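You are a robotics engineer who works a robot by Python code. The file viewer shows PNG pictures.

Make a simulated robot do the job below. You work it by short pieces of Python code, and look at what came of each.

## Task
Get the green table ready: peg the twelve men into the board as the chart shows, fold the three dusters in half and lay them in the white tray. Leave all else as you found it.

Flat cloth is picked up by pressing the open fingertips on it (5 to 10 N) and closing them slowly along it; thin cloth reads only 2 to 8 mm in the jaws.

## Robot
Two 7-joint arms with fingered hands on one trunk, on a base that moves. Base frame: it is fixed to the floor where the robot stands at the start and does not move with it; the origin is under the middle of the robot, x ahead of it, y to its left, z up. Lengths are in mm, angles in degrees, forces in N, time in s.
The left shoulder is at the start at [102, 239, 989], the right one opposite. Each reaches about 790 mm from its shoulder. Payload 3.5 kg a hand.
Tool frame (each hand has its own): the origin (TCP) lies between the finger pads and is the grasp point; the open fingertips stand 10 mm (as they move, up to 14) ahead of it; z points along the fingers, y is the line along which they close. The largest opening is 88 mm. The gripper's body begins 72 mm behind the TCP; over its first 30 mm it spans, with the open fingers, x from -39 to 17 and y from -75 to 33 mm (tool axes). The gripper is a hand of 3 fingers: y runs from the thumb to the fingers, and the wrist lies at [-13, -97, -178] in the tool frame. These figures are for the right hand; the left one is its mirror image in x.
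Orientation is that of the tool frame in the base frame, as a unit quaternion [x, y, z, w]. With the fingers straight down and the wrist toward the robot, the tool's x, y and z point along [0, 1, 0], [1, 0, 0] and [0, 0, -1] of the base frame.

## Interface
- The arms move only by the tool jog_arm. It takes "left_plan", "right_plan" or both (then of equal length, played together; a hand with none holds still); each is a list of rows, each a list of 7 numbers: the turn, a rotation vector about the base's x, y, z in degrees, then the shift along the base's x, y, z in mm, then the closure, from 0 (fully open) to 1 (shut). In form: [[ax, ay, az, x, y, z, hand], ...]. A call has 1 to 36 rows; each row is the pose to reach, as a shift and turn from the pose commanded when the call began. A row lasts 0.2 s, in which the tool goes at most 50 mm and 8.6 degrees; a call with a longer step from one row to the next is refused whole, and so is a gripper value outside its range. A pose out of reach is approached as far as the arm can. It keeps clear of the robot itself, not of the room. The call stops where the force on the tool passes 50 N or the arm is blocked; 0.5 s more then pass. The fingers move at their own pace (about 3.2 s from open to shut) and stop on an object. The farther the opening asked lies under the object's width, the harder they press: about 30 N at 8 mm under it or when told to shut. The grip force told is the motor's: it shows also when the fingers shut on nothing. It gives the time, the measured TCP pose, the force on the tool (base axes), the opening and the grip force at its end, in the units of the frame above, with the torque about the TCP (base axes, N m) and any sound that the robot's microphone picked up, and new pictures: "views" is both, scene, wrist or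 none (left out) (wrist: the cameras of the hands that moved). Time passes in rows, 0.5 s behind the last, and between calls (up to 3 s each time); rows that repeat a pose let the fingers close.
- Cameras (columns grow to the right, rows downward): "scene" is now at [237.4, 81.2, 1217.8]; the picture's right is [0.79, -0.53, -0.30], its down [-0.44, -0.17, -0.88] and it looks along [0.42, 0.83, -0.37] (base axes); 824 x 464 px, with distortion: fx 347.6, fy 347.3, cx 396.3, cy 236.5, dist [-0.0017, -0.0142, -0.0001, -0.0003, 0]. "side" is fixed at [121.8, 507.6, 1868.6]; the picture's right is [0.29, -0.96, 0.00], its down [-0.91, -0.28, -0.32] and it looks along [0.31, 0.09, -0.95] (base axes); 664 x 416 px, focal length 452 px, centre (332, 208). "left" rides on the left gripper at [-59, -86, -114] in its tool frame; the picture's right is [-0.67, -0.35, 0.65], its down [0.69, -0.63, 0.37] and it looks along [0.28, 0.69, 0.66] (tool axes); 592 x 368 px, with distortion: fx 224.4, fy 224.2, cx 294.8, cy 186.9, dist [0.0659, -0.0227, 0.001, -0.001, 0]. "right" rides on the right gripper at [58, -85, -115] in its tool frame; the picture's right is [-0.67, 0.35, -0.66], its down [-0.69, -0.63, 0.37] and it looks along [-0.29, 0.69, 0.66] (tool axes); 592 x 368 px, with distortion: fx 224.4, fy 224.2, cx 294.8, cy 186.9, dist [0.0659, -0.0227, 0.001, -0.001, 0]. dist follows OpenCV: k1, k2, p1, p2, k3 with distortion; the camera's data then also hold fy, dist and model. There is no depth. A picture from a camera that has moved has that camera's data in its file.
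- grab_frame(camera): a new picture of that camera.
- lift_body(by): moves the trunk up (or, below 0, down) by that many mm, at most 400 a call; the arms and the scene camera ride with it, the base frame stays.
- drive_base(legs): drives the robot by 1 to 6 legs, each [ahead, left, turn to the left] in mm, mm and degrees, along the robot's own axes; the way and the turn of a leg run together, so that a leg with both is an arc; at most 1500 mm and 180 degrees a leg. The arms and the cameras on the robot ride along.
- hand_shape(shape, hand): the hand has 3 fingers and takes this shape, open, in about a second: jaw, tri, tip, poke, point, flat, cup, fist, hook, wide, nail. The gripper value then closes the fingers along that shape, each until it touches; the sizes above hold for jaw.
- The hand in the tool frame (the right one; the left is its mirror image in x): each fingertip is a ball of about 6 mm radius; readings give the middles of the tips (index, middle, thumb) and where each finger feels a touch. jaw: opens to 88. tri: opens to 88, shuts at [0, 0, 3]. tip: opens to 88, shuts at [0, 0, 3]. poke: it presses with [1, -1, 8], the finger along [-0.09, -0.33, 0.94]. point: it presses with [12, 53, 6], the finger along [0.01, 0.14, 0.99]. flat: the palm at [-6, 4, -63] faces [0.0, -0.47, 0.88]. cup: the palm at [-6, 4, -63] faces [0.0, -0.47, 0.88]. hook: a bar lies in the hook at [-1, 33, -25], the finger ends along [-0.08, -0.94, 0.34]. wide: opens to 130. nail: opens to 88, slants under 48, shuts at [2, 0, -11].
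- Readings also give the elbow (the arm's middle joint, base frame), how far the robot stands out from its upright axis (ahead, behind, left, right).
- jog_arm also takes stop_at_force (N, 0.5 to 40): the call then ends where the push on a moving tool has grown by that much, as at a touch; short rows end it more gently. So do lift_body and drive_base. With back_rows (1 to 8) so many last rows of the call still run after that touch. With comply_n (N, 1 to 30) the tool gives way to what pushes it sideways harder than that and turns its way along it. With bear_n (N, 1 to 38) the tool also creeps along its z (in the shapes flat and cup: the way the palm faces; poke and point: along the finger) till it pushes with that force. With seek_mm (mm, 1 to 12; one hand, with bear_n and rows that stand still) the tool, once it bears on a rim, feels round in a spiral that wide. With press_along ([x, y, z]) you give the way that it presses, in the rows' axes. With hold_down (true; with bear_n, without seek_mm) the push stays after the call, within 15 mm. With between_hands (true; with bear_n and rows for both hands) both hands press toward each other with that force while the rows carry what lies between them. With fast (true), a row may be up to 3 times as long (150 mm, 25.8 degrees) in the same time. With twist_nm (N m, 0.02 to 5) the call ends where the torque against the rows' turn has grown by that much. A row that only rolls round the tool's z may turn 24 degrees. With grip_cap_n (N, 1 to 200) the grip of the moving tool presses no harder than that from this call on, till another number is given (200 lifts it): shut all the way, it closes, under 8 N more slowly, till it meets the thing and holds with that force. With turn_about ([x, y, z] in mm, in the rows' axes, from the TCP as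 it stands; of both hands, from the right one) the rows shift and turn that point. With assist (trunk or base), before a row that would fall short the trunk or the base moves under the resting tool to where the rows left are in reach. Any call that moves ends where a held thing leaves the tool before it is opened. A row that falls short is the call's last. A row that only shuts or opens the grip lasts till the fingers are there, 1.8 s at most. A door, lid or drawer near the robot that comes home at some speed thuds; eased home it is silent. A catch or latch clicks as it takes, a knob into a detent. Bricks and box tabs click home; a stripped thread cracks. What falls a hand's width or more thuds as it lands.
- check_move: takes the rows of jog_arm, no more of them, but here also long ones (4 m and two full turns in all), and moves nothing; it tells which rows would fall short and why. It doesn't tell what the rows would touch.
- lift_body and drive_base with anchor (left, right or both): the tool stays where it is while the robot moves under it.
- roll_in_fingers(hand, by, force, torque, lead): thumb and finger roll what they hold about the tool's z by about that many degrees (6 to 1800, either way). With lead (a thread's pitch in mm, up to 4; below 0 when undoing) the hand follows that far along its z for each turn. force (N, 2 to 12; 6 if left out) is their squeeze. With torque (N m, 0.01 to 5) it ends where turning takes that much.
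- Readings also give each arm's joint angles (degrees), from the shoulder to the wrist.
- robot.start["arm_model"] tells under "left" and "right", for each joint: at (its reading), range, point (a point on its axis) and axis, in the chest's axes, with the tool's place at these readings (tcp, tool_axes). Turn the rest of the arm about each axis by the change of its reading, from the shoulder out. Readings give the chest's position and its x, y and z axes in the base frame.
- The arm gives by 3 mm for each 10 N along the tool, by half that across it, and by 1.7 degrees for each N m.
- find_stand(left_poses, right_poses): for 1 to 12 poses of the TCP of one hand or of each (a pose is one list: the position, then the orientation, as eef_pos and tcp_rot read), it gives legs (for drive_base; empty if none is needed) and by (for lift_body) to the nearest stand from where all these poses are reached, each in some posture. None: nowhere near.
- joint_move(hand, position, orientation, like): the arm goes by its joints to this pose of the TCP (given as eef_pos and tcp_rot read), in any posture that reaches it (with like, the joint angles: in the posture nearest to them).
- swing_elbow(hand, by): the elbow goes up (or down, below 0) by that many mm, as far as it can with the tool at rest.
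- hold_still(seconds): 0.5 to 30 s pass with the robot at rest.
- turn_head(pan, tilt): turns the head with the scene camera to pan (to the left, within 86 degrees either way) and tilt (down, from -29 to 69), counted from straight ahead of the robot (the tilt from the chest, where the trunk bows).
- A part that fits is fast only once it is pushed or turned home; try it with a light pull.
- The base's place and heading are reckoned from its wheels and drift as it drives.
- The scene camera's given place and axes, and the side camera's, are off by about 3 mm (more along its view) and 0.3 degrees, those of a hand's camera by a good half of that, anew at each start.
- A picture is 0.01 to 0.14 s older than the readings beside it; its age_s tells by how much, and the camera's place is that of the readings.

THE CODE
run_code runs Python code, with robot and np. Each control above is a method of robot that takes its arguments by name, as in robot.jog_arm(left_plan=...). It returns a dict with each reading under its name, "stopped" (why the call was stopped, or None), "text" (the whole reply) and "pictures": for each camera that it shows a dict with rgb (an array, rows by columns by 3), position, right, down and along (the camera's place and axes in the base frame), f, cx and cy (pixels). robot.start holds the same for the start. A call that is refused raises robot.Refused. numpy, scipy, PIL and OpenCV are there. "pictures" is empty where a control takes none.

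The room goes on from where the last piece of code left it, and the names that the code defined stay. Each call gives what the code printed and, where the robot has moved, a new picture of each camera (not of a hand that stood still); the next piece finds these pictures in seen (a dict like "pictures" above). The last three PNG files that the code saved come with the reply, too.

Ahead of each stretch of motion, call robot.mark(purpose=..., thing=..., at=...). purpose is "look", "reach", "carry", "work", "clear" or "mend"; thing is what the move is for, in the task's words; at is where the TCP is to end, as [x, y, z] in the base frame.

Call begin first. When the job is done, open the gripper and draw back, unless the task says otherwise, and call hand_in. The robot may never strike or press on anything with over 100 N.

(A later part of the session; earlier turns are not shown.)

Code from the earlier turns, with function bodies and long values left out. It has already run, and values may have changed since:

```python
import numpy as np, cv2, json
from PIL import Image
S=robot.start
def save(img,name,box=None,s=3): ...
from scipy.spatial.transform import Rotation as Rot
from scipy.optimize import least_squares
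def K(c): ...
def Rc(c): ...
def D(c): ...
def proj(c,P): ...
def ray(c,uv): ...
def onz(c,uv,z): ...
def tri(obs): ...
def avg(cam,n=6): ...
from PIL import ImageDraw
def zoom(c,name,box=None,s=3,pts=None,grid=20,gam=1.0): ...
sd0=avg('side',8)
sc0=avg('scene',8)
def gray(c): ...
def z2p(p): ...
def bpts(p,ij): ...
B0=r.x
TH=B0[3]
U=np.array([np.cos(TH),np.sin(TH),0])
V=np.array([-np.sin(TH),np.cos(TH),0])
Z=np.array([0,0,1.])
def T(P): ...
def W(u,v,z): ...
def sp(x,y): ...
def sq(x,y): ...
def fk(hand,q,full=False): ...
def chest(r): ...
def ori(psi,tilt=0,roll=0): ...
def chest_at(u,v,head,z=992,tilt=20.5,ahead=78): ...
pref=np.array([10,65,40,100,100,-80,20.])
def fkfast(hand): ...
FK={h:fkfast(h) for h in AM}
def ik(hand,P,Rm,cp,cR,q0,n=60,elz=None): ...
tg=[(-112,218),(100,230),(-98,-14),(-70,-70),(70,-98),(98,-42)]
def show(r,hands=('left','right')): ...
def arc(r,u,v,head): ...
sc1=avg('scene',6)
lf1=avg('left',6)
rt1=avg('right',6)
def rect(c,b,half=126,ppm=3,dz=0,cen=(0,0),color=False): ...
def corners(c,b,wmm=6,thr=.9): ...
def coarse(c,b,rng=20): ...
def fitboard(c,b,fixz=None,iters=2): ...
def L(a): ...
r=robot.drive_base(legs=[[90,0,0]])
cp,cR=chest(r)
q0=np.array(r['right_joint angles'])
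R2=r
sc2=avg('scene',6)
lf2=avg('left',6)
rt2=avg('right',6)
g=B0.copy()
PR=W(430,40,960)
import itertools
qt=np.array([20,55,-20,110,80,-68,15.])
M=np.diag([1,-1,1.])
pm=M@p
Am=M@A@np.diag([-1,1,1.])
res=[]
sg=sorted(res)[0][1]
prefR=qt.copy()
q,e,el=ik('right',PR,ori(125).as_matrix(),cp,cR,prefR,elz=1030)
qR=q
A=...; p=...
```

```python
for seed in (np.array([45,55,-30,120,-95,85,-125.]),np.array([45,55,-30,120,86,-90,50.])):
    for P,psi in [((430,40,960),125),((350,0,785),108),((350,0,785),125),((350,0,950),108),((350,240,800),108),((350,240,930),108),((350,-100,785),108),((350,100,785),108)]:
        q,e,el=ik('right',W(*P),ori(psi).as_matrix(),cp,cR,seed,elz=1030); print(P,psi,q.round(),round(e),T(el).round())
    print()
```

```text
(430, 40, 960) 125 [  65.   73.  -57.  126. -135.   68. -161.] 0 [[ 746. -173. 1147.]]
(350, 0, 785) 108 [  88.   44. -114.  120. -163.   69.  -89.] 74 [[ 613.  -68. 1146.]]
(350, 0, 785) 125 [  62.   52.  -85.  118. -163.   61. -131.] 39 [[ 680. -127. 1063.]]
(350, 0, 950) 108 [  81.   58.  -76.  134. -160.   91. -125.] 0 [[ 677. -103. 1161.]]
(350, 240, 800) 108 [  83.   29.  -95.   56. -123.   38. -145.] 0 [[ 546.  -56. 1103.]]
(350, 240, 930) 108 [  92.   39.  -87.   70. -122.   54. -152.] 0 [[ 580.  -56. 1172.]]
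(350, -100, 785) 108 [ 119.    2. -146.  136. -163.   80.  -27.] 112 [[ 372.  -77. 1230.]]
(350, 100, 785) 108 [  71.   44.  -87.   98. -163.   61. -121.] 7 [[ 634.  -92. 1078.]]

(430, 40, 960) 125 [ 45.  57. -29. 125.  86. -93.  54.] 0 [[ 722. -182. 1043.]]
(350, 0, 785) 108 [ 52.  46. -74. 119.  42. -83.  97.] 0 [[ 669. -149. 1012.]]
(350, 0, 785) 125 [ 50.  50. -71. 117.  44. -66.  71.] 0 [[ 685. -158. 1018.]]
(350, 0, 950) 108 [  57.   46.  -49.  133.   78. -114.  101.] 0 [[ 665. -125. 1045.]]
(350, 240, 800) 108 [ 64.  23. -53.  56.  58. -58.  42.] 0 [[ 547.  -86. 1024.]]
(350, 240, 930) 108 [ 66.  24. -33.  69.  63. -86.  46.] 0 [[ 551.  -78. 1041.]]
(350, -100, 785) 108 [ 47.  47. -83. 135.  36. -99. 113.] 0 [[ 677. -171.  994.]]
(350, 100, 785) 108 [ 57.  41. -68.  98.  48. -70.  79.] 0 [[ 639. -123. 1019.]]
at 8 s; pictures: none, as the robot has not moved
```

```python
robot.mark(purpose='clear',thing='right hand, out of the way of the board and ready for the dusters',at=L(PR))
r=robot.joint_move(hand='right',position=L(PR),orientation=L(ori(125).as_quat()),like=L(qR)); show(r)
CMD={h:[np.array(r[h+'_eef_pos']),Rot.from_quat(r[h+'_tcp_rot'])] for h in ('left','right')}
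GR={'left':0.,'right':0.}
LAST=r
def smooth(s): return s*s*(3-2*s)
def rows_for(hand,wps,step=35,rstep=7,ease=True,g=None,n=None,rnd=0):
    """wps: list of (P,Rot or None); a smooth path from the commanded pose"""
    P0,Q0=CMD[hand]; Ps=[P0]; Qs=[Q0]
    for P,Q in wps: Ps.append(np.array(P,float)); Qs.append(Q if Q is not None else Qs[-1])
    X=np.array([np.r_[P-P0,np.degrees((Q*Q0.inv()).as_rotvec())] for P,Q in zip(Ps,Qs)])
    if rnd and len(X)>2:
        Y=[X[0]]
        for i in range(1,len(X)-1):
            la=np.linalg.norm(X[i,:3]-X[i-1,:3]); lb=np.linalg.norm(X[i+1,:3]-X[i,:3])
            a=X[i]+(X[i-1]-X[i])*min(.5,rnd/max(la,1e-6)); b=X[i]+(X[i+1]-X[i])*min(.5,rnd/max(lb,1e-6))
            for t in np.linspace(0,1,7): Y.append((1-t)**2*a+2*t*(1-t)*X[i]+t*t*b)
        Y.append(X[-1]); X=np.array(Y)
    d=np.maximum(np.linalg.norm(np.diff(X[:,:3],axis=0),axis=1)/step,np.linalg.norm(np.diff(X[:,3:],axis=0),axis=1)/rstep)+1e-9
    c=np.r_[0,np.cumsum(d)]
    if n is None: n=max(1,int(np.ceil(c[-1]*(1.3 if ease else 1))))
    s=np.arange(1,n+1)/n
    if ease: s=.6*smooth(s)+.4*s
    Y=np.array([np.interp(s*c[-1],c,X[:,k]) for k in range(6)]).T
    gg=GR[hand] if g is None else g
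    return [L(np.r_[y[3:],y[:3],gg]) for y in Y]
def jog(plans,**kw):
    global LAST
    r=robot.jog_arm(**{h+'_plan':p for h,p in plans.items()},**kw); LAST=r
    for h,p in plans.items():
        GR[h]=p[-1][6]
        if r['stopped'] or 'bear_n' in kw or 'comply_n' in kw:
            CMD[h]=[np.array(r[h+'_eef_pos']),Rot.from_quat(r[h+'_tcp_rot'])]
        else:
            CMD[h]=[CMD[h][0]+np.array(p[-1][3:6]),Rot.from_rotvec(np.radians(p[-1][:3]))*CMD[h][1]]
    return r
def move(hand,wps,step=35,g=None,rnd=0,ease=True,n=None,hold=0,**kw):
    p=rows_for(hand,wps,step,g=g,rnd=rnd,ease=ease,n=n); p+= [p[-1]]*hold
    return jog({hand:p},**kw)
# rough places of the men from the fixed camera
RK={'wQ':(313,825),'wB':(470,735),'wP1':(624,645),'wK':(777,553),'wP2':(925,466),'wR':(1075,383),'bP1':(232,666),'bQ':(386,576),'bR':(539,487),'bP2':(690,401),'bB':(838,315),'bK':(986,230)}
for k,(x,y) in RK.items(): print(k,T(onz(sd0,(105+x/10-.5,160+y/10-.5),801))[0].round(1))
Q55=ori(55)
robot.mark(purpose='reach',thing='white queen',at=L(W(-118,172,815)))
r=move('left',[(W(-125,110,890),Q55)],g=0.62,step=38,views='wrist'); show(r); print(r['text'])
```

```text
t 12.5 stopped None
left T [-176.   -70.  1110.2] F [-0.1, -1.4, 0.4] w 87.7 g 0.0 q [-43.  86.  72. 124. 118. -88.  49.]
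right T [430.2  39.8 960.1] F [-0.4, -0.1, -0.4] w 88.1 g 0.1 q [ 46.  58. -31. 125.  86. -91.  54.]
wQ [-110.3  171.5  801. ]
wB [-68.4 173.3 801. ]
wP1 [-26.6 175.5 801. ]
wK [ 15.8 178.4 801. ]
wP2 [ 57.1 180.7 801. ]
wR [ 99.  181.8 801. ]
bP1 [-112.   219.1  801. ]
bQ [-70.3 221.6 801. ]
bR [-28.3 224.1 801. ]
bP2 [ 13.5 226.1 801. ]
bB [ 55.1 228.5 801. ]
bK [ 97.2 230.7 801. ]
t 16.1 stopped None
left T [-124.9  109.9  890.6] F [0.0, 0.6, 2.2] w 34.3 g 0.0 q [ 30.  70. -19.  90. 104. -68.  -4.]
right T [430.1  39.9 960. ] F [-1.5, 0.2, -0.6] w 88.1 g 0.2 q [ 46.  59. -31. 125.  86. -90.  54.]
time: 16.1
left_eef_pos: [192.5, 1008.8, 890.6]
left_tcp_rot: [0.627, 0.779, 0.0, -0.001]
left_contact_force: [0.0, 0.6, 2.2]
left_moment: [0.04, 0.03, -0.17]
left_grip_width: 34.3
left_grasp_force: 0.0
left_shape: jaw
left_fingertips: [[-4.2, 22.4, 2.6], [9.3, 23.1, 2.9], [0.3, -24.0, 2.7]]
left_joint angles: [29.6, 69.6, -19.3, 90.3, 103.8, -68.0, -3.9]
left_elbow: [-136.0, 825.0, 1066.0]
right_eef_pos: [552.4, 580.6, 960.0]
right_tcp_rot: [0.066, 0.998, -0.001, 0.0]
right_contact_force: [-1.5, 0.2, -0.6]
right_moment: [0.01, -0.06, -0.23]
right_grip_width: 88.1
right_grasp_force: 0.2
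right_shape: jaw
right_fingertips: [[4.8, 49.8, 1.8], [-8.1, 50.2, 3.5], [-0.2, -50.6, 1.2]]
right_joint angles: [45.9, 58.7, -31.1, 125.4, 86.1, -90.5, 54.2]
right_elbow: [620.0, 215.0, 1054.0]
left joints allow a turn about the tool's z of: [230.0, -120.0]
trunk travel left (down, up): [-237.0, 218.0]
robot x, y, heading: [121.6, 359.9, 47.1]
stands out: [580.0, 260.0, 580.0, 530.0]
chest position: [128.2, 366.8, 1160.4]
chest axes: [[0.6779, 0.7238, -0.1287], [-0.7299, 0.6835, -0.0006], [0.0875, 0.0943, 0.9917]]
head pan, tilt: [25.0, 32.0]
at 16 s; pictures: scene, right, left, side
```

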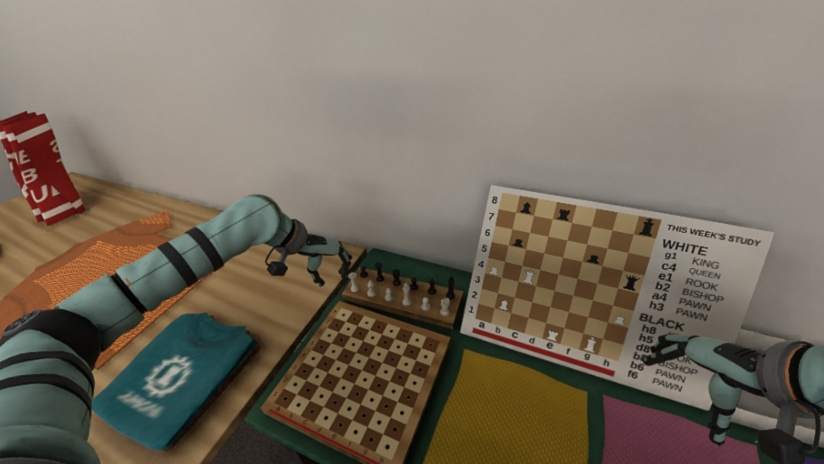

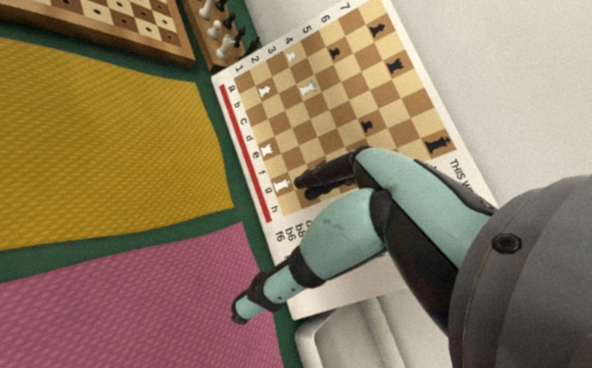

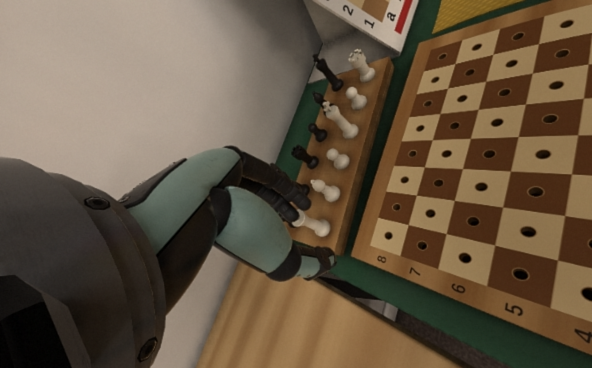

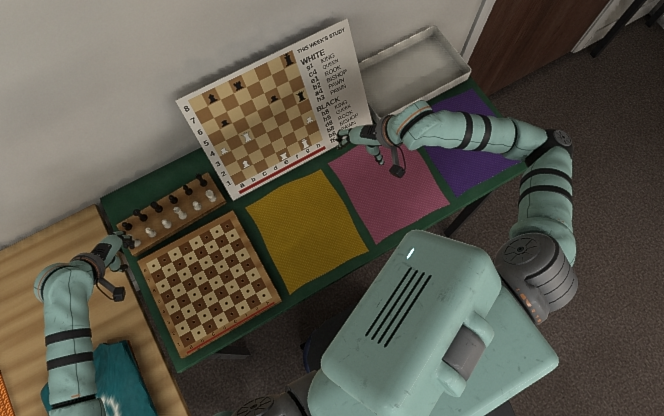

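```python
R3=r
lf3=avg('left',10); sc3=avg('scene',6); rt3=avg('right',8)
g=B0.copy(); g[:3]+=-5*U-2*V; g[2]=793; g[3]+=np.radians(.3)
b,e,n=fitboard(lf3,g); print(T(b[:3]),np.degrees(b[3]-TH),e,n)
BB=b.copy()
def pnp(c,b):
    """camera corrected so that the board lies at b"""
    c2=dict(c)
    for k in range(2):
        i_,s=corners(c2,b) if k else corners(c,fitboard(c,coarse(c,b,8)[0] if c.get('co',1) else b)[0])
        P=bpts(b,i_); R0=Rc(c); p0=np.array(c['position'])
        def mk(x):
            R=R0@Rot.from_rotvec(x[3:]/1000).as_matrix().T; d=dict(c); d.update(position=p0+x[:3],right=R[0],down=R[1],along=R[2]); return d
        rr=least_squares(lambda x:np.r_[(proj(mk(x),P)-s).ravel()/.08,x[:3]/6,x[3:]/6],np.zeros(6),loss='soft_l1'); c2=mk(rr.x)
    print(len(i_),rr.x.round(2),(rr.fun[:-6]*.08).std().round(3)); return c2
lf3['co']=0
PC={n:pnp(c,BB) for n,c in dict(sd0=sd0,sc1=sc1,sc3=sc3,lf1=lf1,lf2=lf2,lf3=lf3).items()}
rt1['co']=0; 
im=zoom(lf3,None,(270,35,400,265),6,gam=.6,grid=0); im.rotate(-100,expand=True,resample=Image.BICUBIC).save('a.png')
zoom(sc3,'b.png',(335,250,470,335),10,gam=.6)
```

```text
[[ -3.292  -1.728 792.869]] 0.2902782983775924 0.06051963138948835 24
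46 [-7.76 -2.74 -7.75  3.68 -5.06  5.03] 0.208
49 [-1.55 -0.28 -2.73  1.59  0.4  -3.12] 0.113
49 [-1.33 -0.1  -2.88  1.71 -0.28 -2.07] 0.089
49 [ 0.13 -0.75  0.38 -1.51 -1.6  -1.09] 0.066
46 [ 1.16  0.13 -0.14 -1.7  -1.01 -0.45] 0.045
24 [-0.19  0.21 -0.26 -1.04 -1.07 -0.03] 0.053
at 16 s; pictures: a.png, b.png
```

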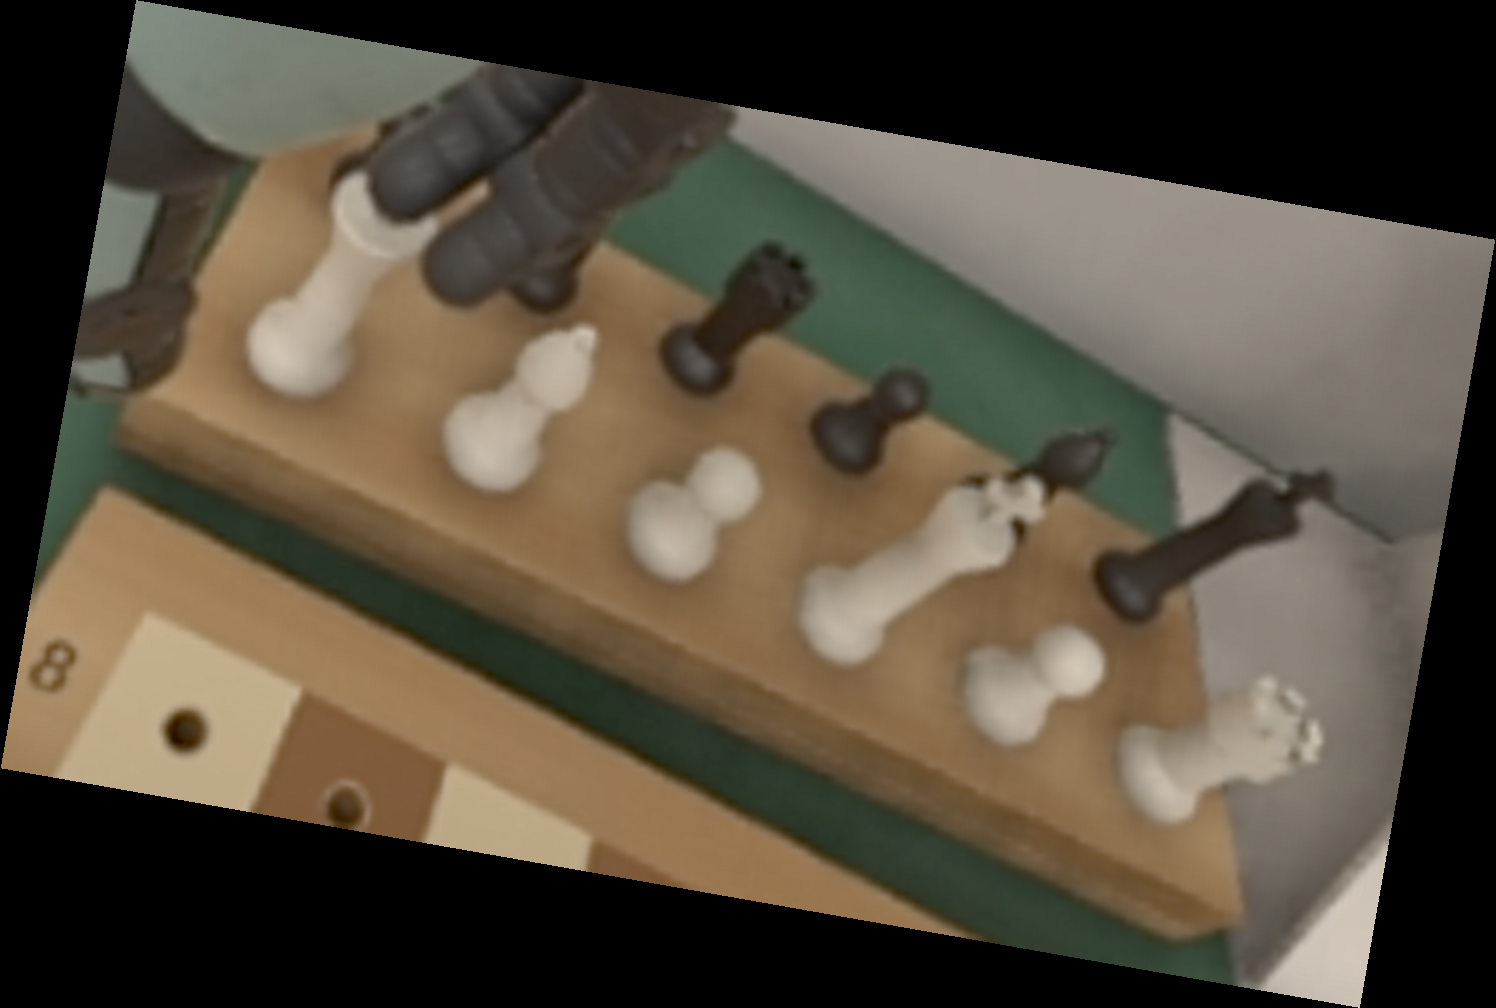

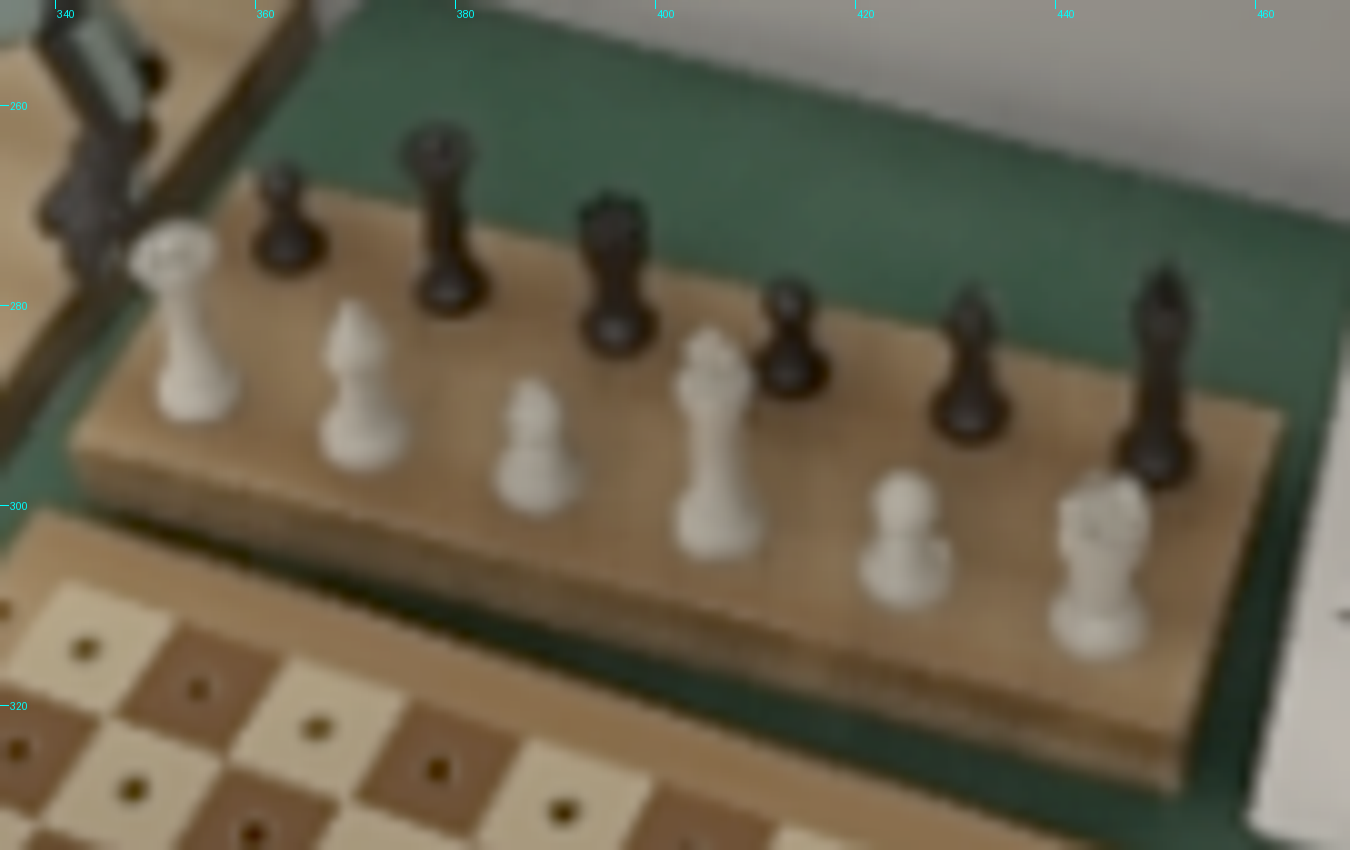

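```python
def samp(c,P,shape,gam=.6):
    uv=proj(c,P).astype(np.float32); im=cv2.remap(c['rgb'],uv[:,0].reshape(shape),uv[:,1].reshape(shape),cv2.INTER_CUBIC)
    return (255*(im/255.)**gam).astype(np.uint8)
def upright(c,p,z0,lo=-14,hi=66,hw=16,ppm=6,ticks=True):
    d=np.array(p[:2])-c['position'][:2]; d/=np.linalg.norm(d); lat=np.array([d[1],-d[0],0])
    xs=(np.arange(2*hw*ppm)+.5)/ppm-hw; zs=hi-(np.arange((hi-lo)*ppm)+.5)/ppm
    a,b=np.meshgrid(xs,zs); P=np.array([p[0],p[1],z0])+a.reshape(-1,1)*lat+b.reshape(-1,1)*Z
    im=Image.fromarray(samp(c,P,a.shape)); dr=ImageDraw.Draw(im)
    if ticks:
        for z in range((lo//10+1)*10,hi,10):
            y=(hi-z)*ppm; dr.line([0,y,10,y],fill=(0,255,255)); dr.text((12,y-5),str(z),fill=(0,255,255)); dr.line([hw*ppm,y-5,hw*ppm,y+5],fill=(255,0,0))
            for x in (-10,-5,5,10): dr.point([(hw+x)*ppm,y],fill=(255,0,0)); dr.point([(hw+x)*ppm,y+1],fill=(255,0,0))
    return np.array(im)
# rack corners
c=PC
for nm,a,b_ in [('nr',(105+1213/10-.5,160+412/10-.5),(335+1183/10-.5,250+741/10-.5)),('fr',(105+1028/10-.5,160+118/10-.5),(335+1285/10-.5,250+408/10-.5)),('nl',(105+278/10-.5,160+950/10-.5),(335+68/10-.5,250+437/10-.5))]:
    P,e=tri([(c['sd0'],a),(c['sc3'],b_)]); print(nm,T(P),e)
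SCB={'wQ':(196,388),'wB':(363,436),'wP1':(537,482),'wK':(717,526),'wP2':(906,576),'wR':(1099,626),'bP1':(289,245),'bQ':(451,287),'bR':(618,327),'bP2':(791,368),'bB':(971,411),'bK':(1157,456)}
MEN={}
for k in RK:
    a=(105+RK[k][0]/10-.5,160+RK[k][1]/10-.5); b_=(335+SCB[k][0]/10-.5,250+SCB[k][1]/10-.5)
    P,e=tri([(c['sd0'],a),(c['sc3'],b_)]); MEN[k]=P; print(k,T(P)[0].round(1),e)
Image.fromarray(np.vstack([np.hstack([upright(c['lf3'],MEN[k],793) for k in ks]) for ks in (list(RK)[:6],list(RK)[6:])])).save('a.png')
Image.fromarray(np.vstack([np.hstack([upright(c['sc3'],MEN[k],793) for k in ks]) for ks in (list(RK)[:6],list(RK)[6:])])).save('b.png')
```

```text
nr [[120.686 155.404 798.307]] [array([-0.,  0.]), array([ 0., -0.])]
fr [[113.98  254.152 793.288]] [array([-0. ,  0.1]), array([ 0.1, -0. ])]
nl [[-134.236  143.616  796.851]] [array([-0.1,  0.2]), array([ 0.2, -0.1])]
wQ [-116.1  169.6  794.1] [array([-0.1,  0.3]), array([ 0.3, -0.1])]
wB [-74.9 172.8 791.4] [array([-0.1,  0.3]), array([ 0.3, -0.1])]
wP1 [-33.1 176.1 789.9] [array([-0.1,  0.3]), array([ 0.3, -0.1])]
wK [  9.4 178.9 790.5] [array([-0.2,  0.3]), array([ 0.4, -0.1])]
wP2 [ 51.  183.6 786.8] [array([-0.1,  0.1]), array([ 0.1, -0. ])]
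wR [ 93.6 184.3 788.6] [array([ 0. , -0.1]), array([-0.1,  0. ])]
bP1 [-117.9  217.1  795.1] [array([-0.1,  0.2]), array([ 0.2, -0.1])]
bQ [-76.9 221.2 792.2] [array([-0.1,  0.3]), array([ 0.3, -0.1])]
bR [-34.9 224.1 792. ] [array([-0.1,  0.3]), array([ 0.3, -0.1])]
bP2 [  7.2 226.3 792.3] [array([-0.1,  0.2]), array([ 0.2, -0.1])]
bB [ 49.1 229.7 791.2] [array([-0.1,  0.1]), array([ 0.1, -0. ])]
bK [ 91.4 232.4 790.9] [array([-0. ,  0.1]), array([ 0.1, -0. ])]
at 16 s; pictures: a.png, b.png
```

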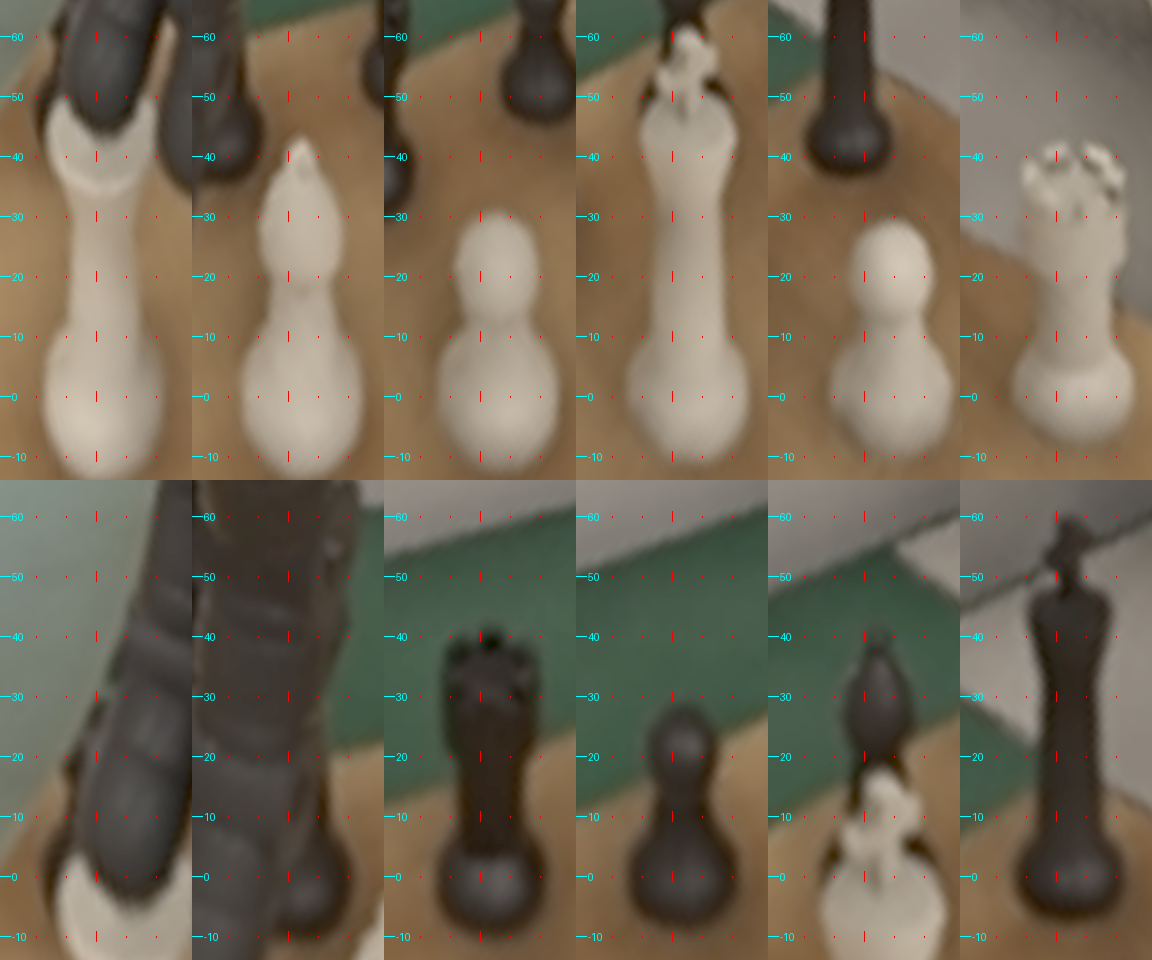

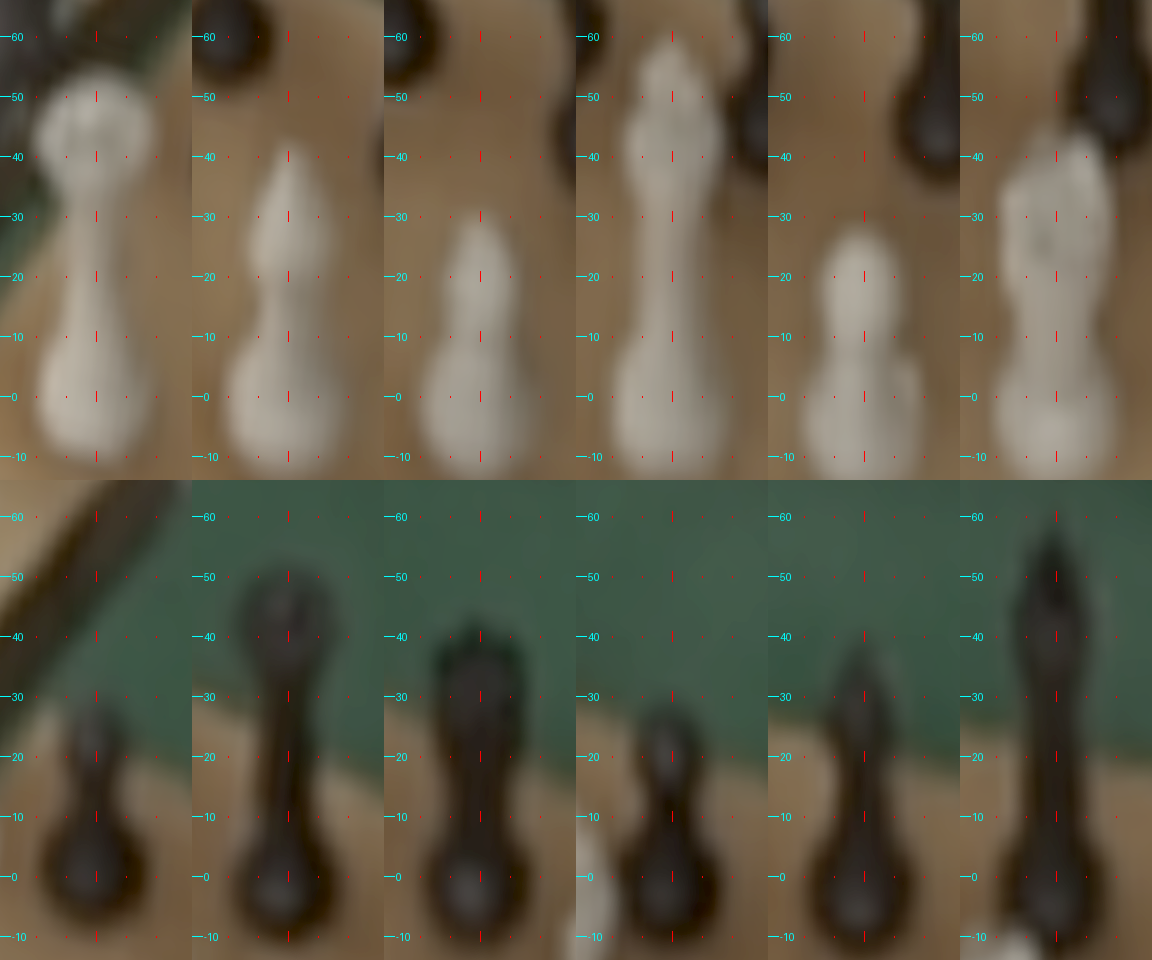

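```python
def latoff(c,p,z0,lo,hi,hw=11.5,rng=5):
    d=np.array(p[:2])-c['position'][:2]; d/=np.linalg.norm(d); lat=np.array([d[1],-d[0],0]); ppm=4
    n=int((hw+rng)*ppm); xs=np.arange(-n,n+1)/ppm; zs=np.arange(lo,hi,.5)
    a,b=np.meshgrid(xs,zs); P=np.array([p[0],p[1],z0])+a.reshape(-1,1)*lat+b.reshape(-1,1)*Z
    im=samp(c,P,a.shape,.7).astype(float); 
    f=np.dstack([(im[...,2]-im[...,0])/(im.sum(2)+30)*600, im.mean(2)*.5])
    f=cv2.GaussianBlur(f,(0,0),2); gx=np.linalg.norm(np.gradient(f,axis=1),axis=2)
    w=int(hw*ppm); sc=[]
    for o in range(-rng*ppm,rng*ppm+1):
        s=gx[:,n+o-w:n+o+w+1]; sc.append((s*s[:,::-1]).sum()/(s*s).sum())
    sc=np.array(sc); k=np.clip(sc.argmax(),1,len(sc)-2); o=k+.5*(sc[k-1]-sc[k+1])/(sc[k-1]-2*sc[k]+sc[k+1])
    return o/ppm-rng,sc[k],lat
names=list(RK)
def rackpos(x,k):
    i=names.index(k); th=TH+np.radians(x[2]); a=np.array([np.cos(th),np.sin(th),0]); b=np.array([-np.sin(th),np.cos(th),0])
    return W(x[0],x[1],793)+(i%6-2.5)*x[3]*a+(i//6-.5)*x[4]*b
x=np.array([-11.5,199,3.3,42,48.])
PC['rt1']=pnp(dict(rt1,co=1),BB)
for it in range(2):
    obs=[]
    for n_,c in PC.items():
        row=[]
        for k in names:
            p=rackpos(x,k); o,s,lat=latoff(c,p,793,-8,12); row.append((round(o,1),round(s,2)))
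            if s>.85: obs.append((k,lat,p@lat+o,3 if n_=='lf3' else 1))
        if it: print(n_,[(float(a),float(b)) for a,b in row])
    rr=least_squares(lambda x:np.array([w*(rackpos(x,k)@lat-m) for k,lat,m,w in obs]),x,loss='soft_l1',f_scale=.5); x=rr.x; print(x,rr.fun.std())
RX=x; MEN={k:rackpos(x,k) for k in names}
for k in names: print(k,T(MEN[k]).round(1))
Image.fromarray(np.vstack([np.hstack([upright(PC['lf3'],MEN[k],793) for k in ks]) for ks in (names[:6],names[6:])])).save('a.png')
Image.fromarray(np.vstack([np.hstack([upright(PC['rt1'],MEN[k],793) for k in ks]) for ks in (names[:6],names[6:])])).save('b.png')
Image.fromarray(np.vstack([np.hstack([upright(rt3,MEN[k]-3*U+5*Z,797) for k in ks]) for ks in (names[:6],names[6:])])).save('c.png')
```

```text
34 [ 3.15 -1.78 -5.74 -3.27 -0.26  1.26] 0.047
[-11.838 198.453   3.501  41.905  47.812] 0.5357842394297617
sd0 [(-0.8, 0.78), (-0.4, 0.86), (-0.5, 0.74), (-0.1, 0.82), (-0.0, 0.85), (-0.4, 0.92), (0.5, 0.82), (0.3, 0.82), (0.3, 0.87), (0.3, 0.76), (0.3, 0.95), (0.5, 0.9)]
sc1 [(-0.7, 0.84), (-1.3, 0.85), (-0.9, 0.85), (-0.3, 0.95), (-0.5, 0.91), (0.4, 0.96), (-0.1, 0.72), (0.2, 0.77), (-0.0, 0.86), (3.6, 0.62), (0.1, 0.89), (3.4, 0.65)]
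sc3 [(-0.6, 0.86), (-0.6, 0.87), (-0.9, 0.85), (-0.2, 0.9), (0.5, 0.92), (0.2, 0.98), (0.0, 0.74), (7.3, 0.7), (0.1, 0.76), (0.2, 0.83), (0.3, 0.94), (0.4, 0.94)]
lf1 [(-0.4, 0.97), (0.2, 0.97), (-0.0, 0.99), (0.1, 0.96), (-0.1, 0.97), (-0.2, 0.94), (2.8, 0.93), (2.8, 0.72), (0.1, 0.84), (0.1, 0.71), (0.2, 0.95), (0.1, 0.89)]
lf2 [(0.0, 0.96), (-0.2, 0.98), (-0.0, 0.96), (0.1, 0.97), (0.3, 0.96), (-0.0, 0.97), (2.4, 0.57), (0.1, 0.85), (0.2, 0.93), (0.2, 0.87), (0.2, 0.93), (0.2, 0.69)]
lf3 [(0.0, 0.96), (0.1, 0.95), (0.0, 0.9), (-0.1, 0.89), (-0.1, 0.9), (-0.1, 0.95), (5.3, 0.52), (4.5, 0.47), (-0.0, 0.81), (-0.0, 0.84), (0.6, 0.69), (0.0, 0.83)]
rt1 [(0.0, 0.79), (-0.4, 0.79), (-0.3, 0.8), (-0.5, 0.91), (-0.9, 0.9), (-0.2, 0.96), (0.2, 0.89), (0.0, 0.69), (0.0, 0.84), (-0.1, 0.87), (0.1, 0.85), (0.0, 0.93)]
[-11.836 198.45    3.509  41.904  47.803] 0.5253482789508956
wQ [[-114.9  168.2  793. ]]
wB [[-73.1 170.7 793. ]]
wP1 [[-31.3 173.3 793. ]]
wK [[ 10.5 175.9 793. ]]
wP2 [[ 52.4 178.4 793. ]]
wR [[ 94.2 181.  793. ]]
bP1 [[-117.9  215.9  793. ]]
bQ [[-76.  218.5 793. ]]
bR [[-34.2 221.  793. ]]
bP2 [[  7.6 223.6 793. ]]
bB [[ 49.4 226.2 793. ]]
bK [[ 91.3 228.7 793. ]]
at 16 s; pictures: a.png, b.png, c.png
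```

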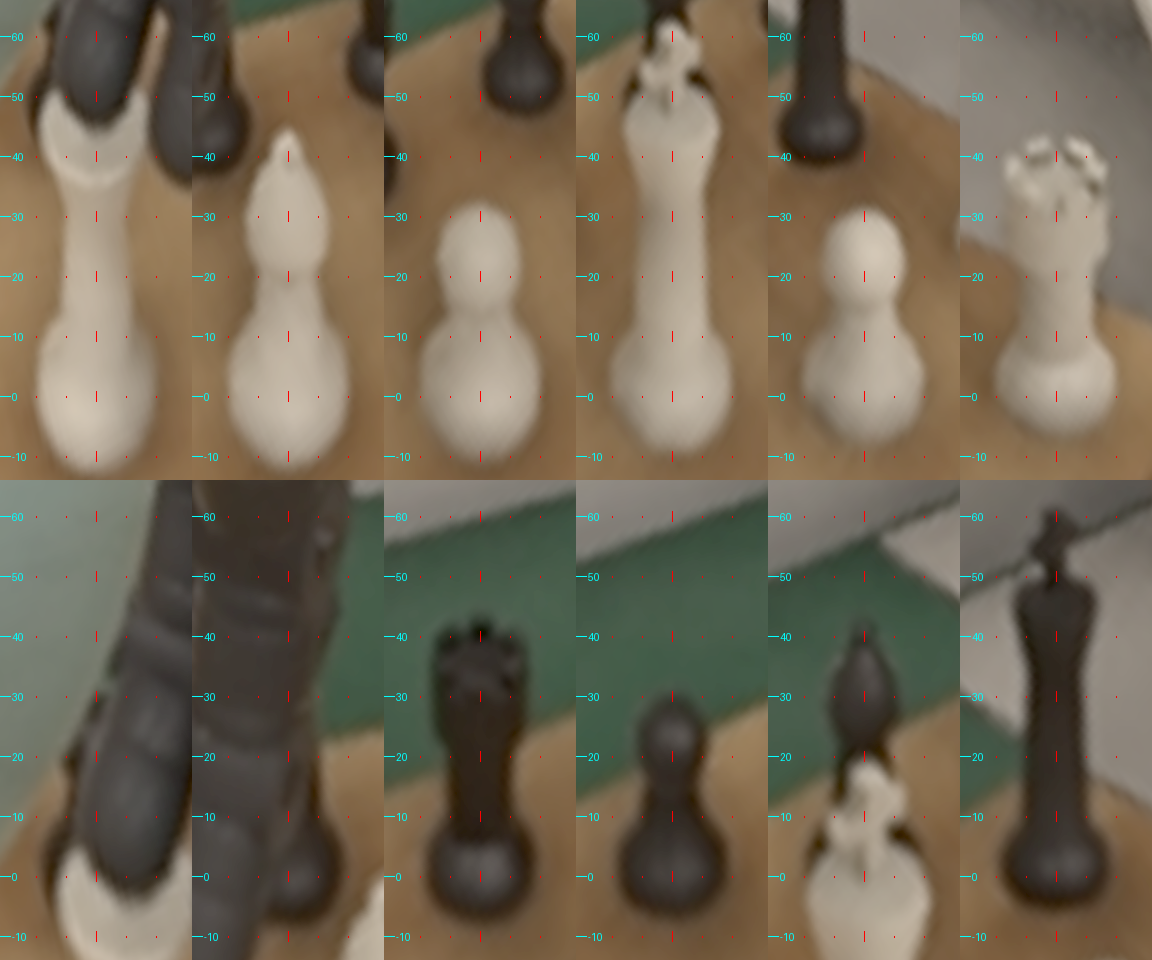

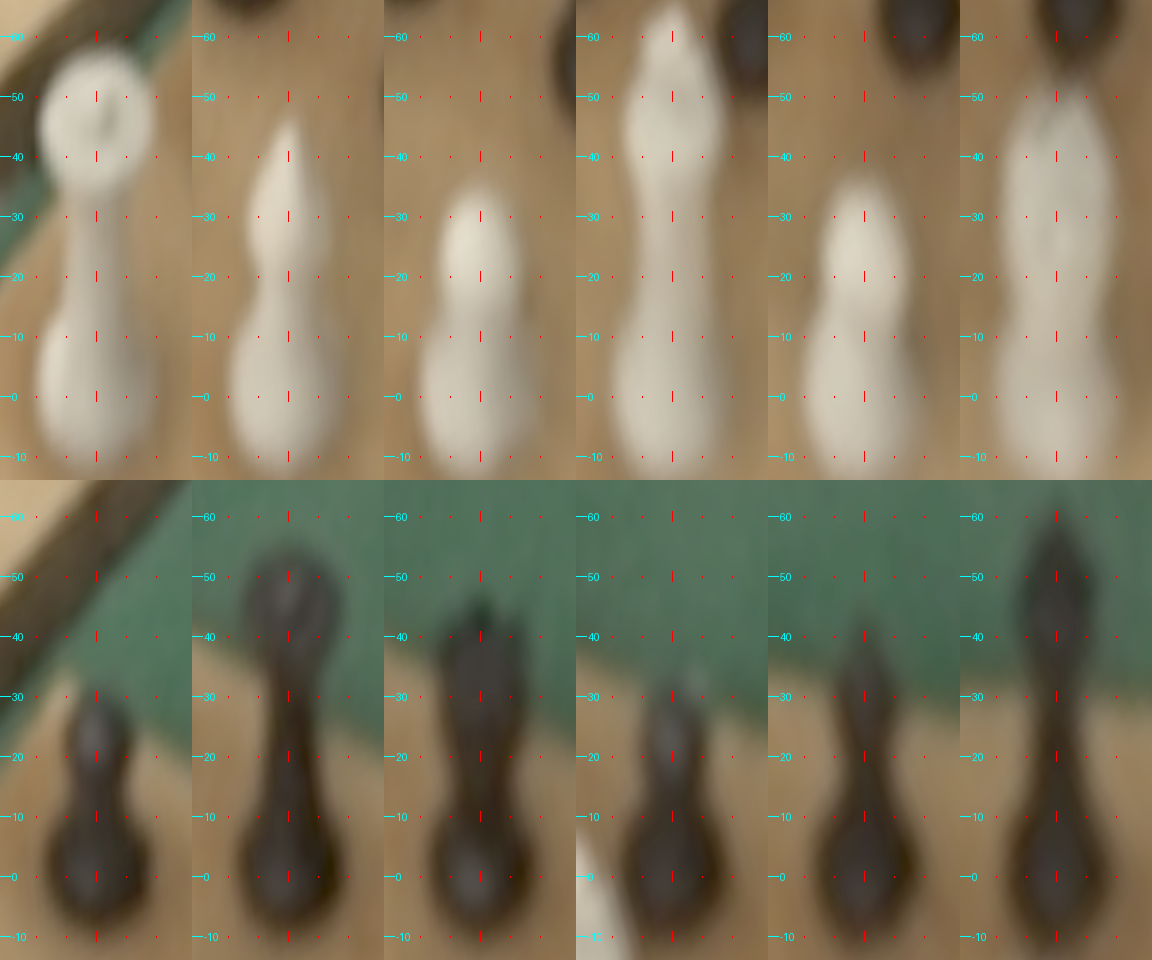

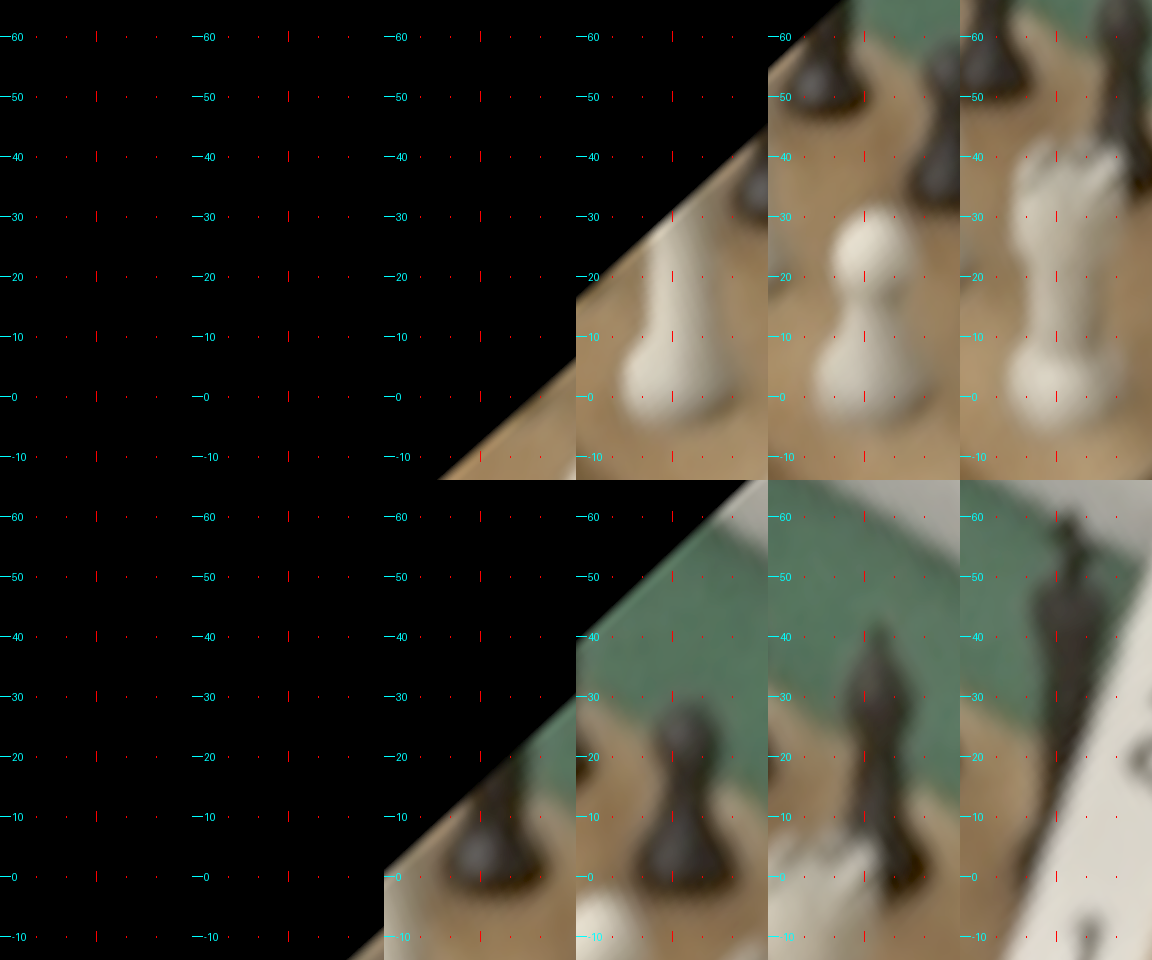

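```python
def toolpts(r,h,pts): return np.array(r[h+'_eef_pos'])+Rot.from_quat(r[h+'_tcp_rot']).apply(np.array(pts,float))
def ball(c,P,rad,n=16):
    d=P-c['position']; d/=np.linalg.norm(d); a=np.cross(d,[0,0,1.]); a/=np.linalg.norm(a); b=np.cross(d,a)
    t=np.linspace(0,2*np.pi,n,endpoint=False); return proj(c,P+rad*(np.cos(t)[:,None]*a+np.sin(t)[:,None]*b))
def zoomd(c,name,box,s,pts,gam=.5):
    im=zoom(c,None,box,s,None,10,gam); d=ImageDraw.Draw(im)
    for p in pts:
        X=(p[0]-box[0]+.5)*s;Y=(p[1]-box[1]+.5)*s; d.ellipse([X-1.5,Y-1.5,X+1.5,Y+1.5],fill=(255,0,0))
    im.save(name)
tp=toolpts(R3,'left',R3['left_fingertips']); zoomd(lf3,'a.png',(255,170,350,290),9,np.vstack([ball(lf3,p,6) for p in tp]))
tp=toolpts(R2,'left',R2['left_fingertips']); zoomd(lf2,'b.png',(255,155,370,330),6,np.vstack([ball(lf2,p,6) for p in tp]))
for r_,c in ((R2,lf2),(R3,lf3)):
    Q=Rot.from_quat(r_['left_tcp_rot']); print(Q.inv().apply(c['position']-np.array(r_['left_eef_pos'])),Q.inv().apply(Rc(c)))
```

```text
[ -59.878  -86.042 -112.848] [[-0.67  -0.35   0.655]
 [ 0.686 -0.629  0.365]
 [ 0.284  0.694  0.661]]
[ -59.901  -85.35  -112.987] [[-0.67  -0.349  0.656]
 [ 0.685 -0.63   0.365]
 [ 0.286  0.694  0.661]]
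at 16 s; pictures: a.png, b.png
```

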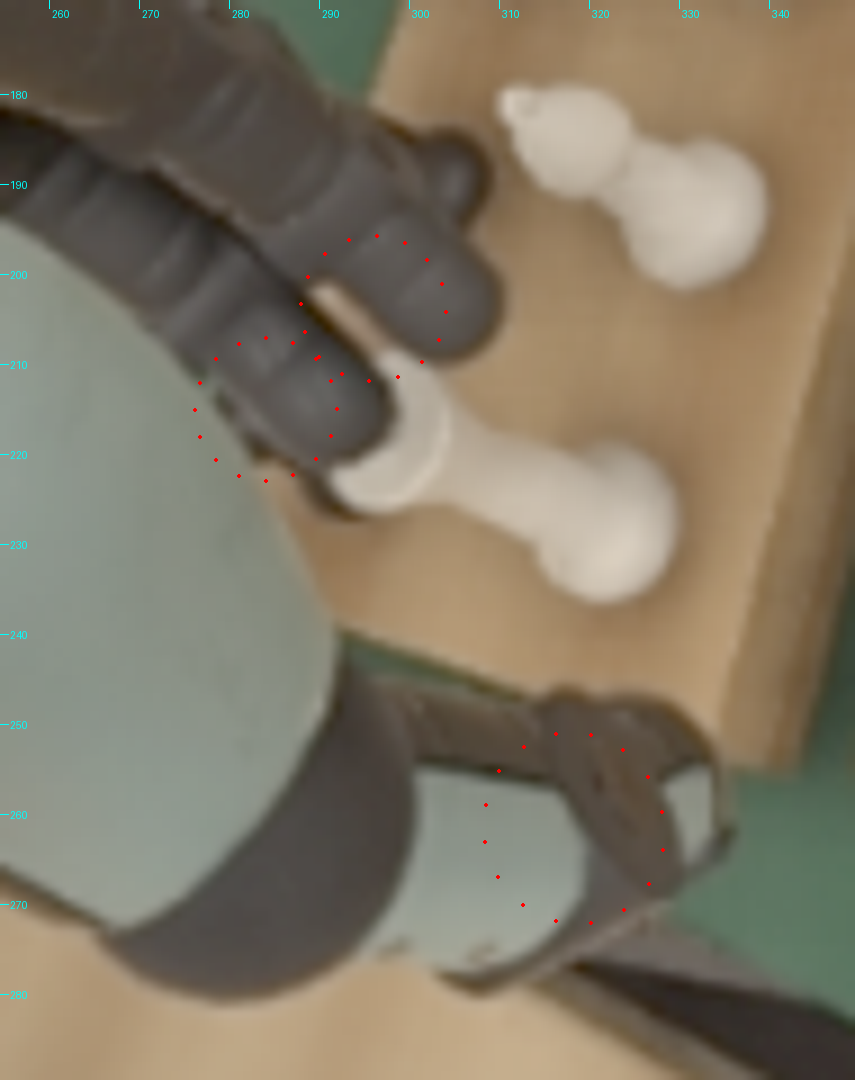

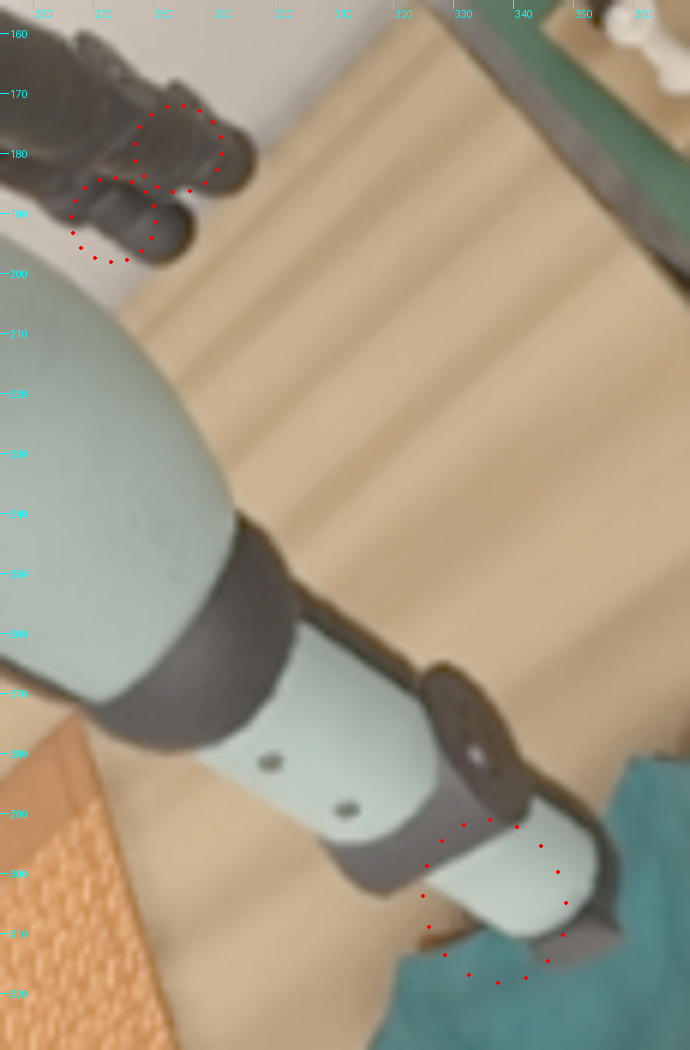

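```python
def tipz(c,r_,h,s=9,pad=22,gam=.5):
    tp=toolpts(r_,h,r_[h+'_fingertips']); uv=proj(c,tp); cen=uv.mean(0); hw=max(np.abs(uv-cen).max()+pad,35)
    box=(int(cen[0]-hw),int(cen[1]-hw),int(cen[0]-hw)+int(2*hw),int(cen[1]-hw)+int(2*hw)); s=600/int(2*hw)
    im=zoom(c,None,box,s,None,0,gam).resize((600,600)); d=ImageDraw.Draw(im)
    for p in np.vstack([ball(c,p,6) for p in tp]):
        X=(p[0]-box[0]+.5)*s;Y=(p[1]-box[1]+.5)*s; d.ellipse([X-1.2,Y-1.2,X+1.2,Y+1.2],fill=(255,0,0))
    return np.array(im)
Image.fromarray(np.vstack([np.hstack([tipz(rt2,R2,'right'),tipz(sc2,R2,'right')]),np.hstack([tipz(sc3,R3,'right'),tipz(sc2,R2,'left')])])).save('a.png')
sd3=avg('side',4)
Image.fromarray(np.vstack([np.hstack([tipz(sc0,S,'left'),tipz(PC['sc3'],R3,'left')]),np.hstack([tipz(sd0,S,'right'),tipz(sd3,R3,'right')])])).save('b.png')
```

```text
at 16 s; pictures: a.png, b.png
```

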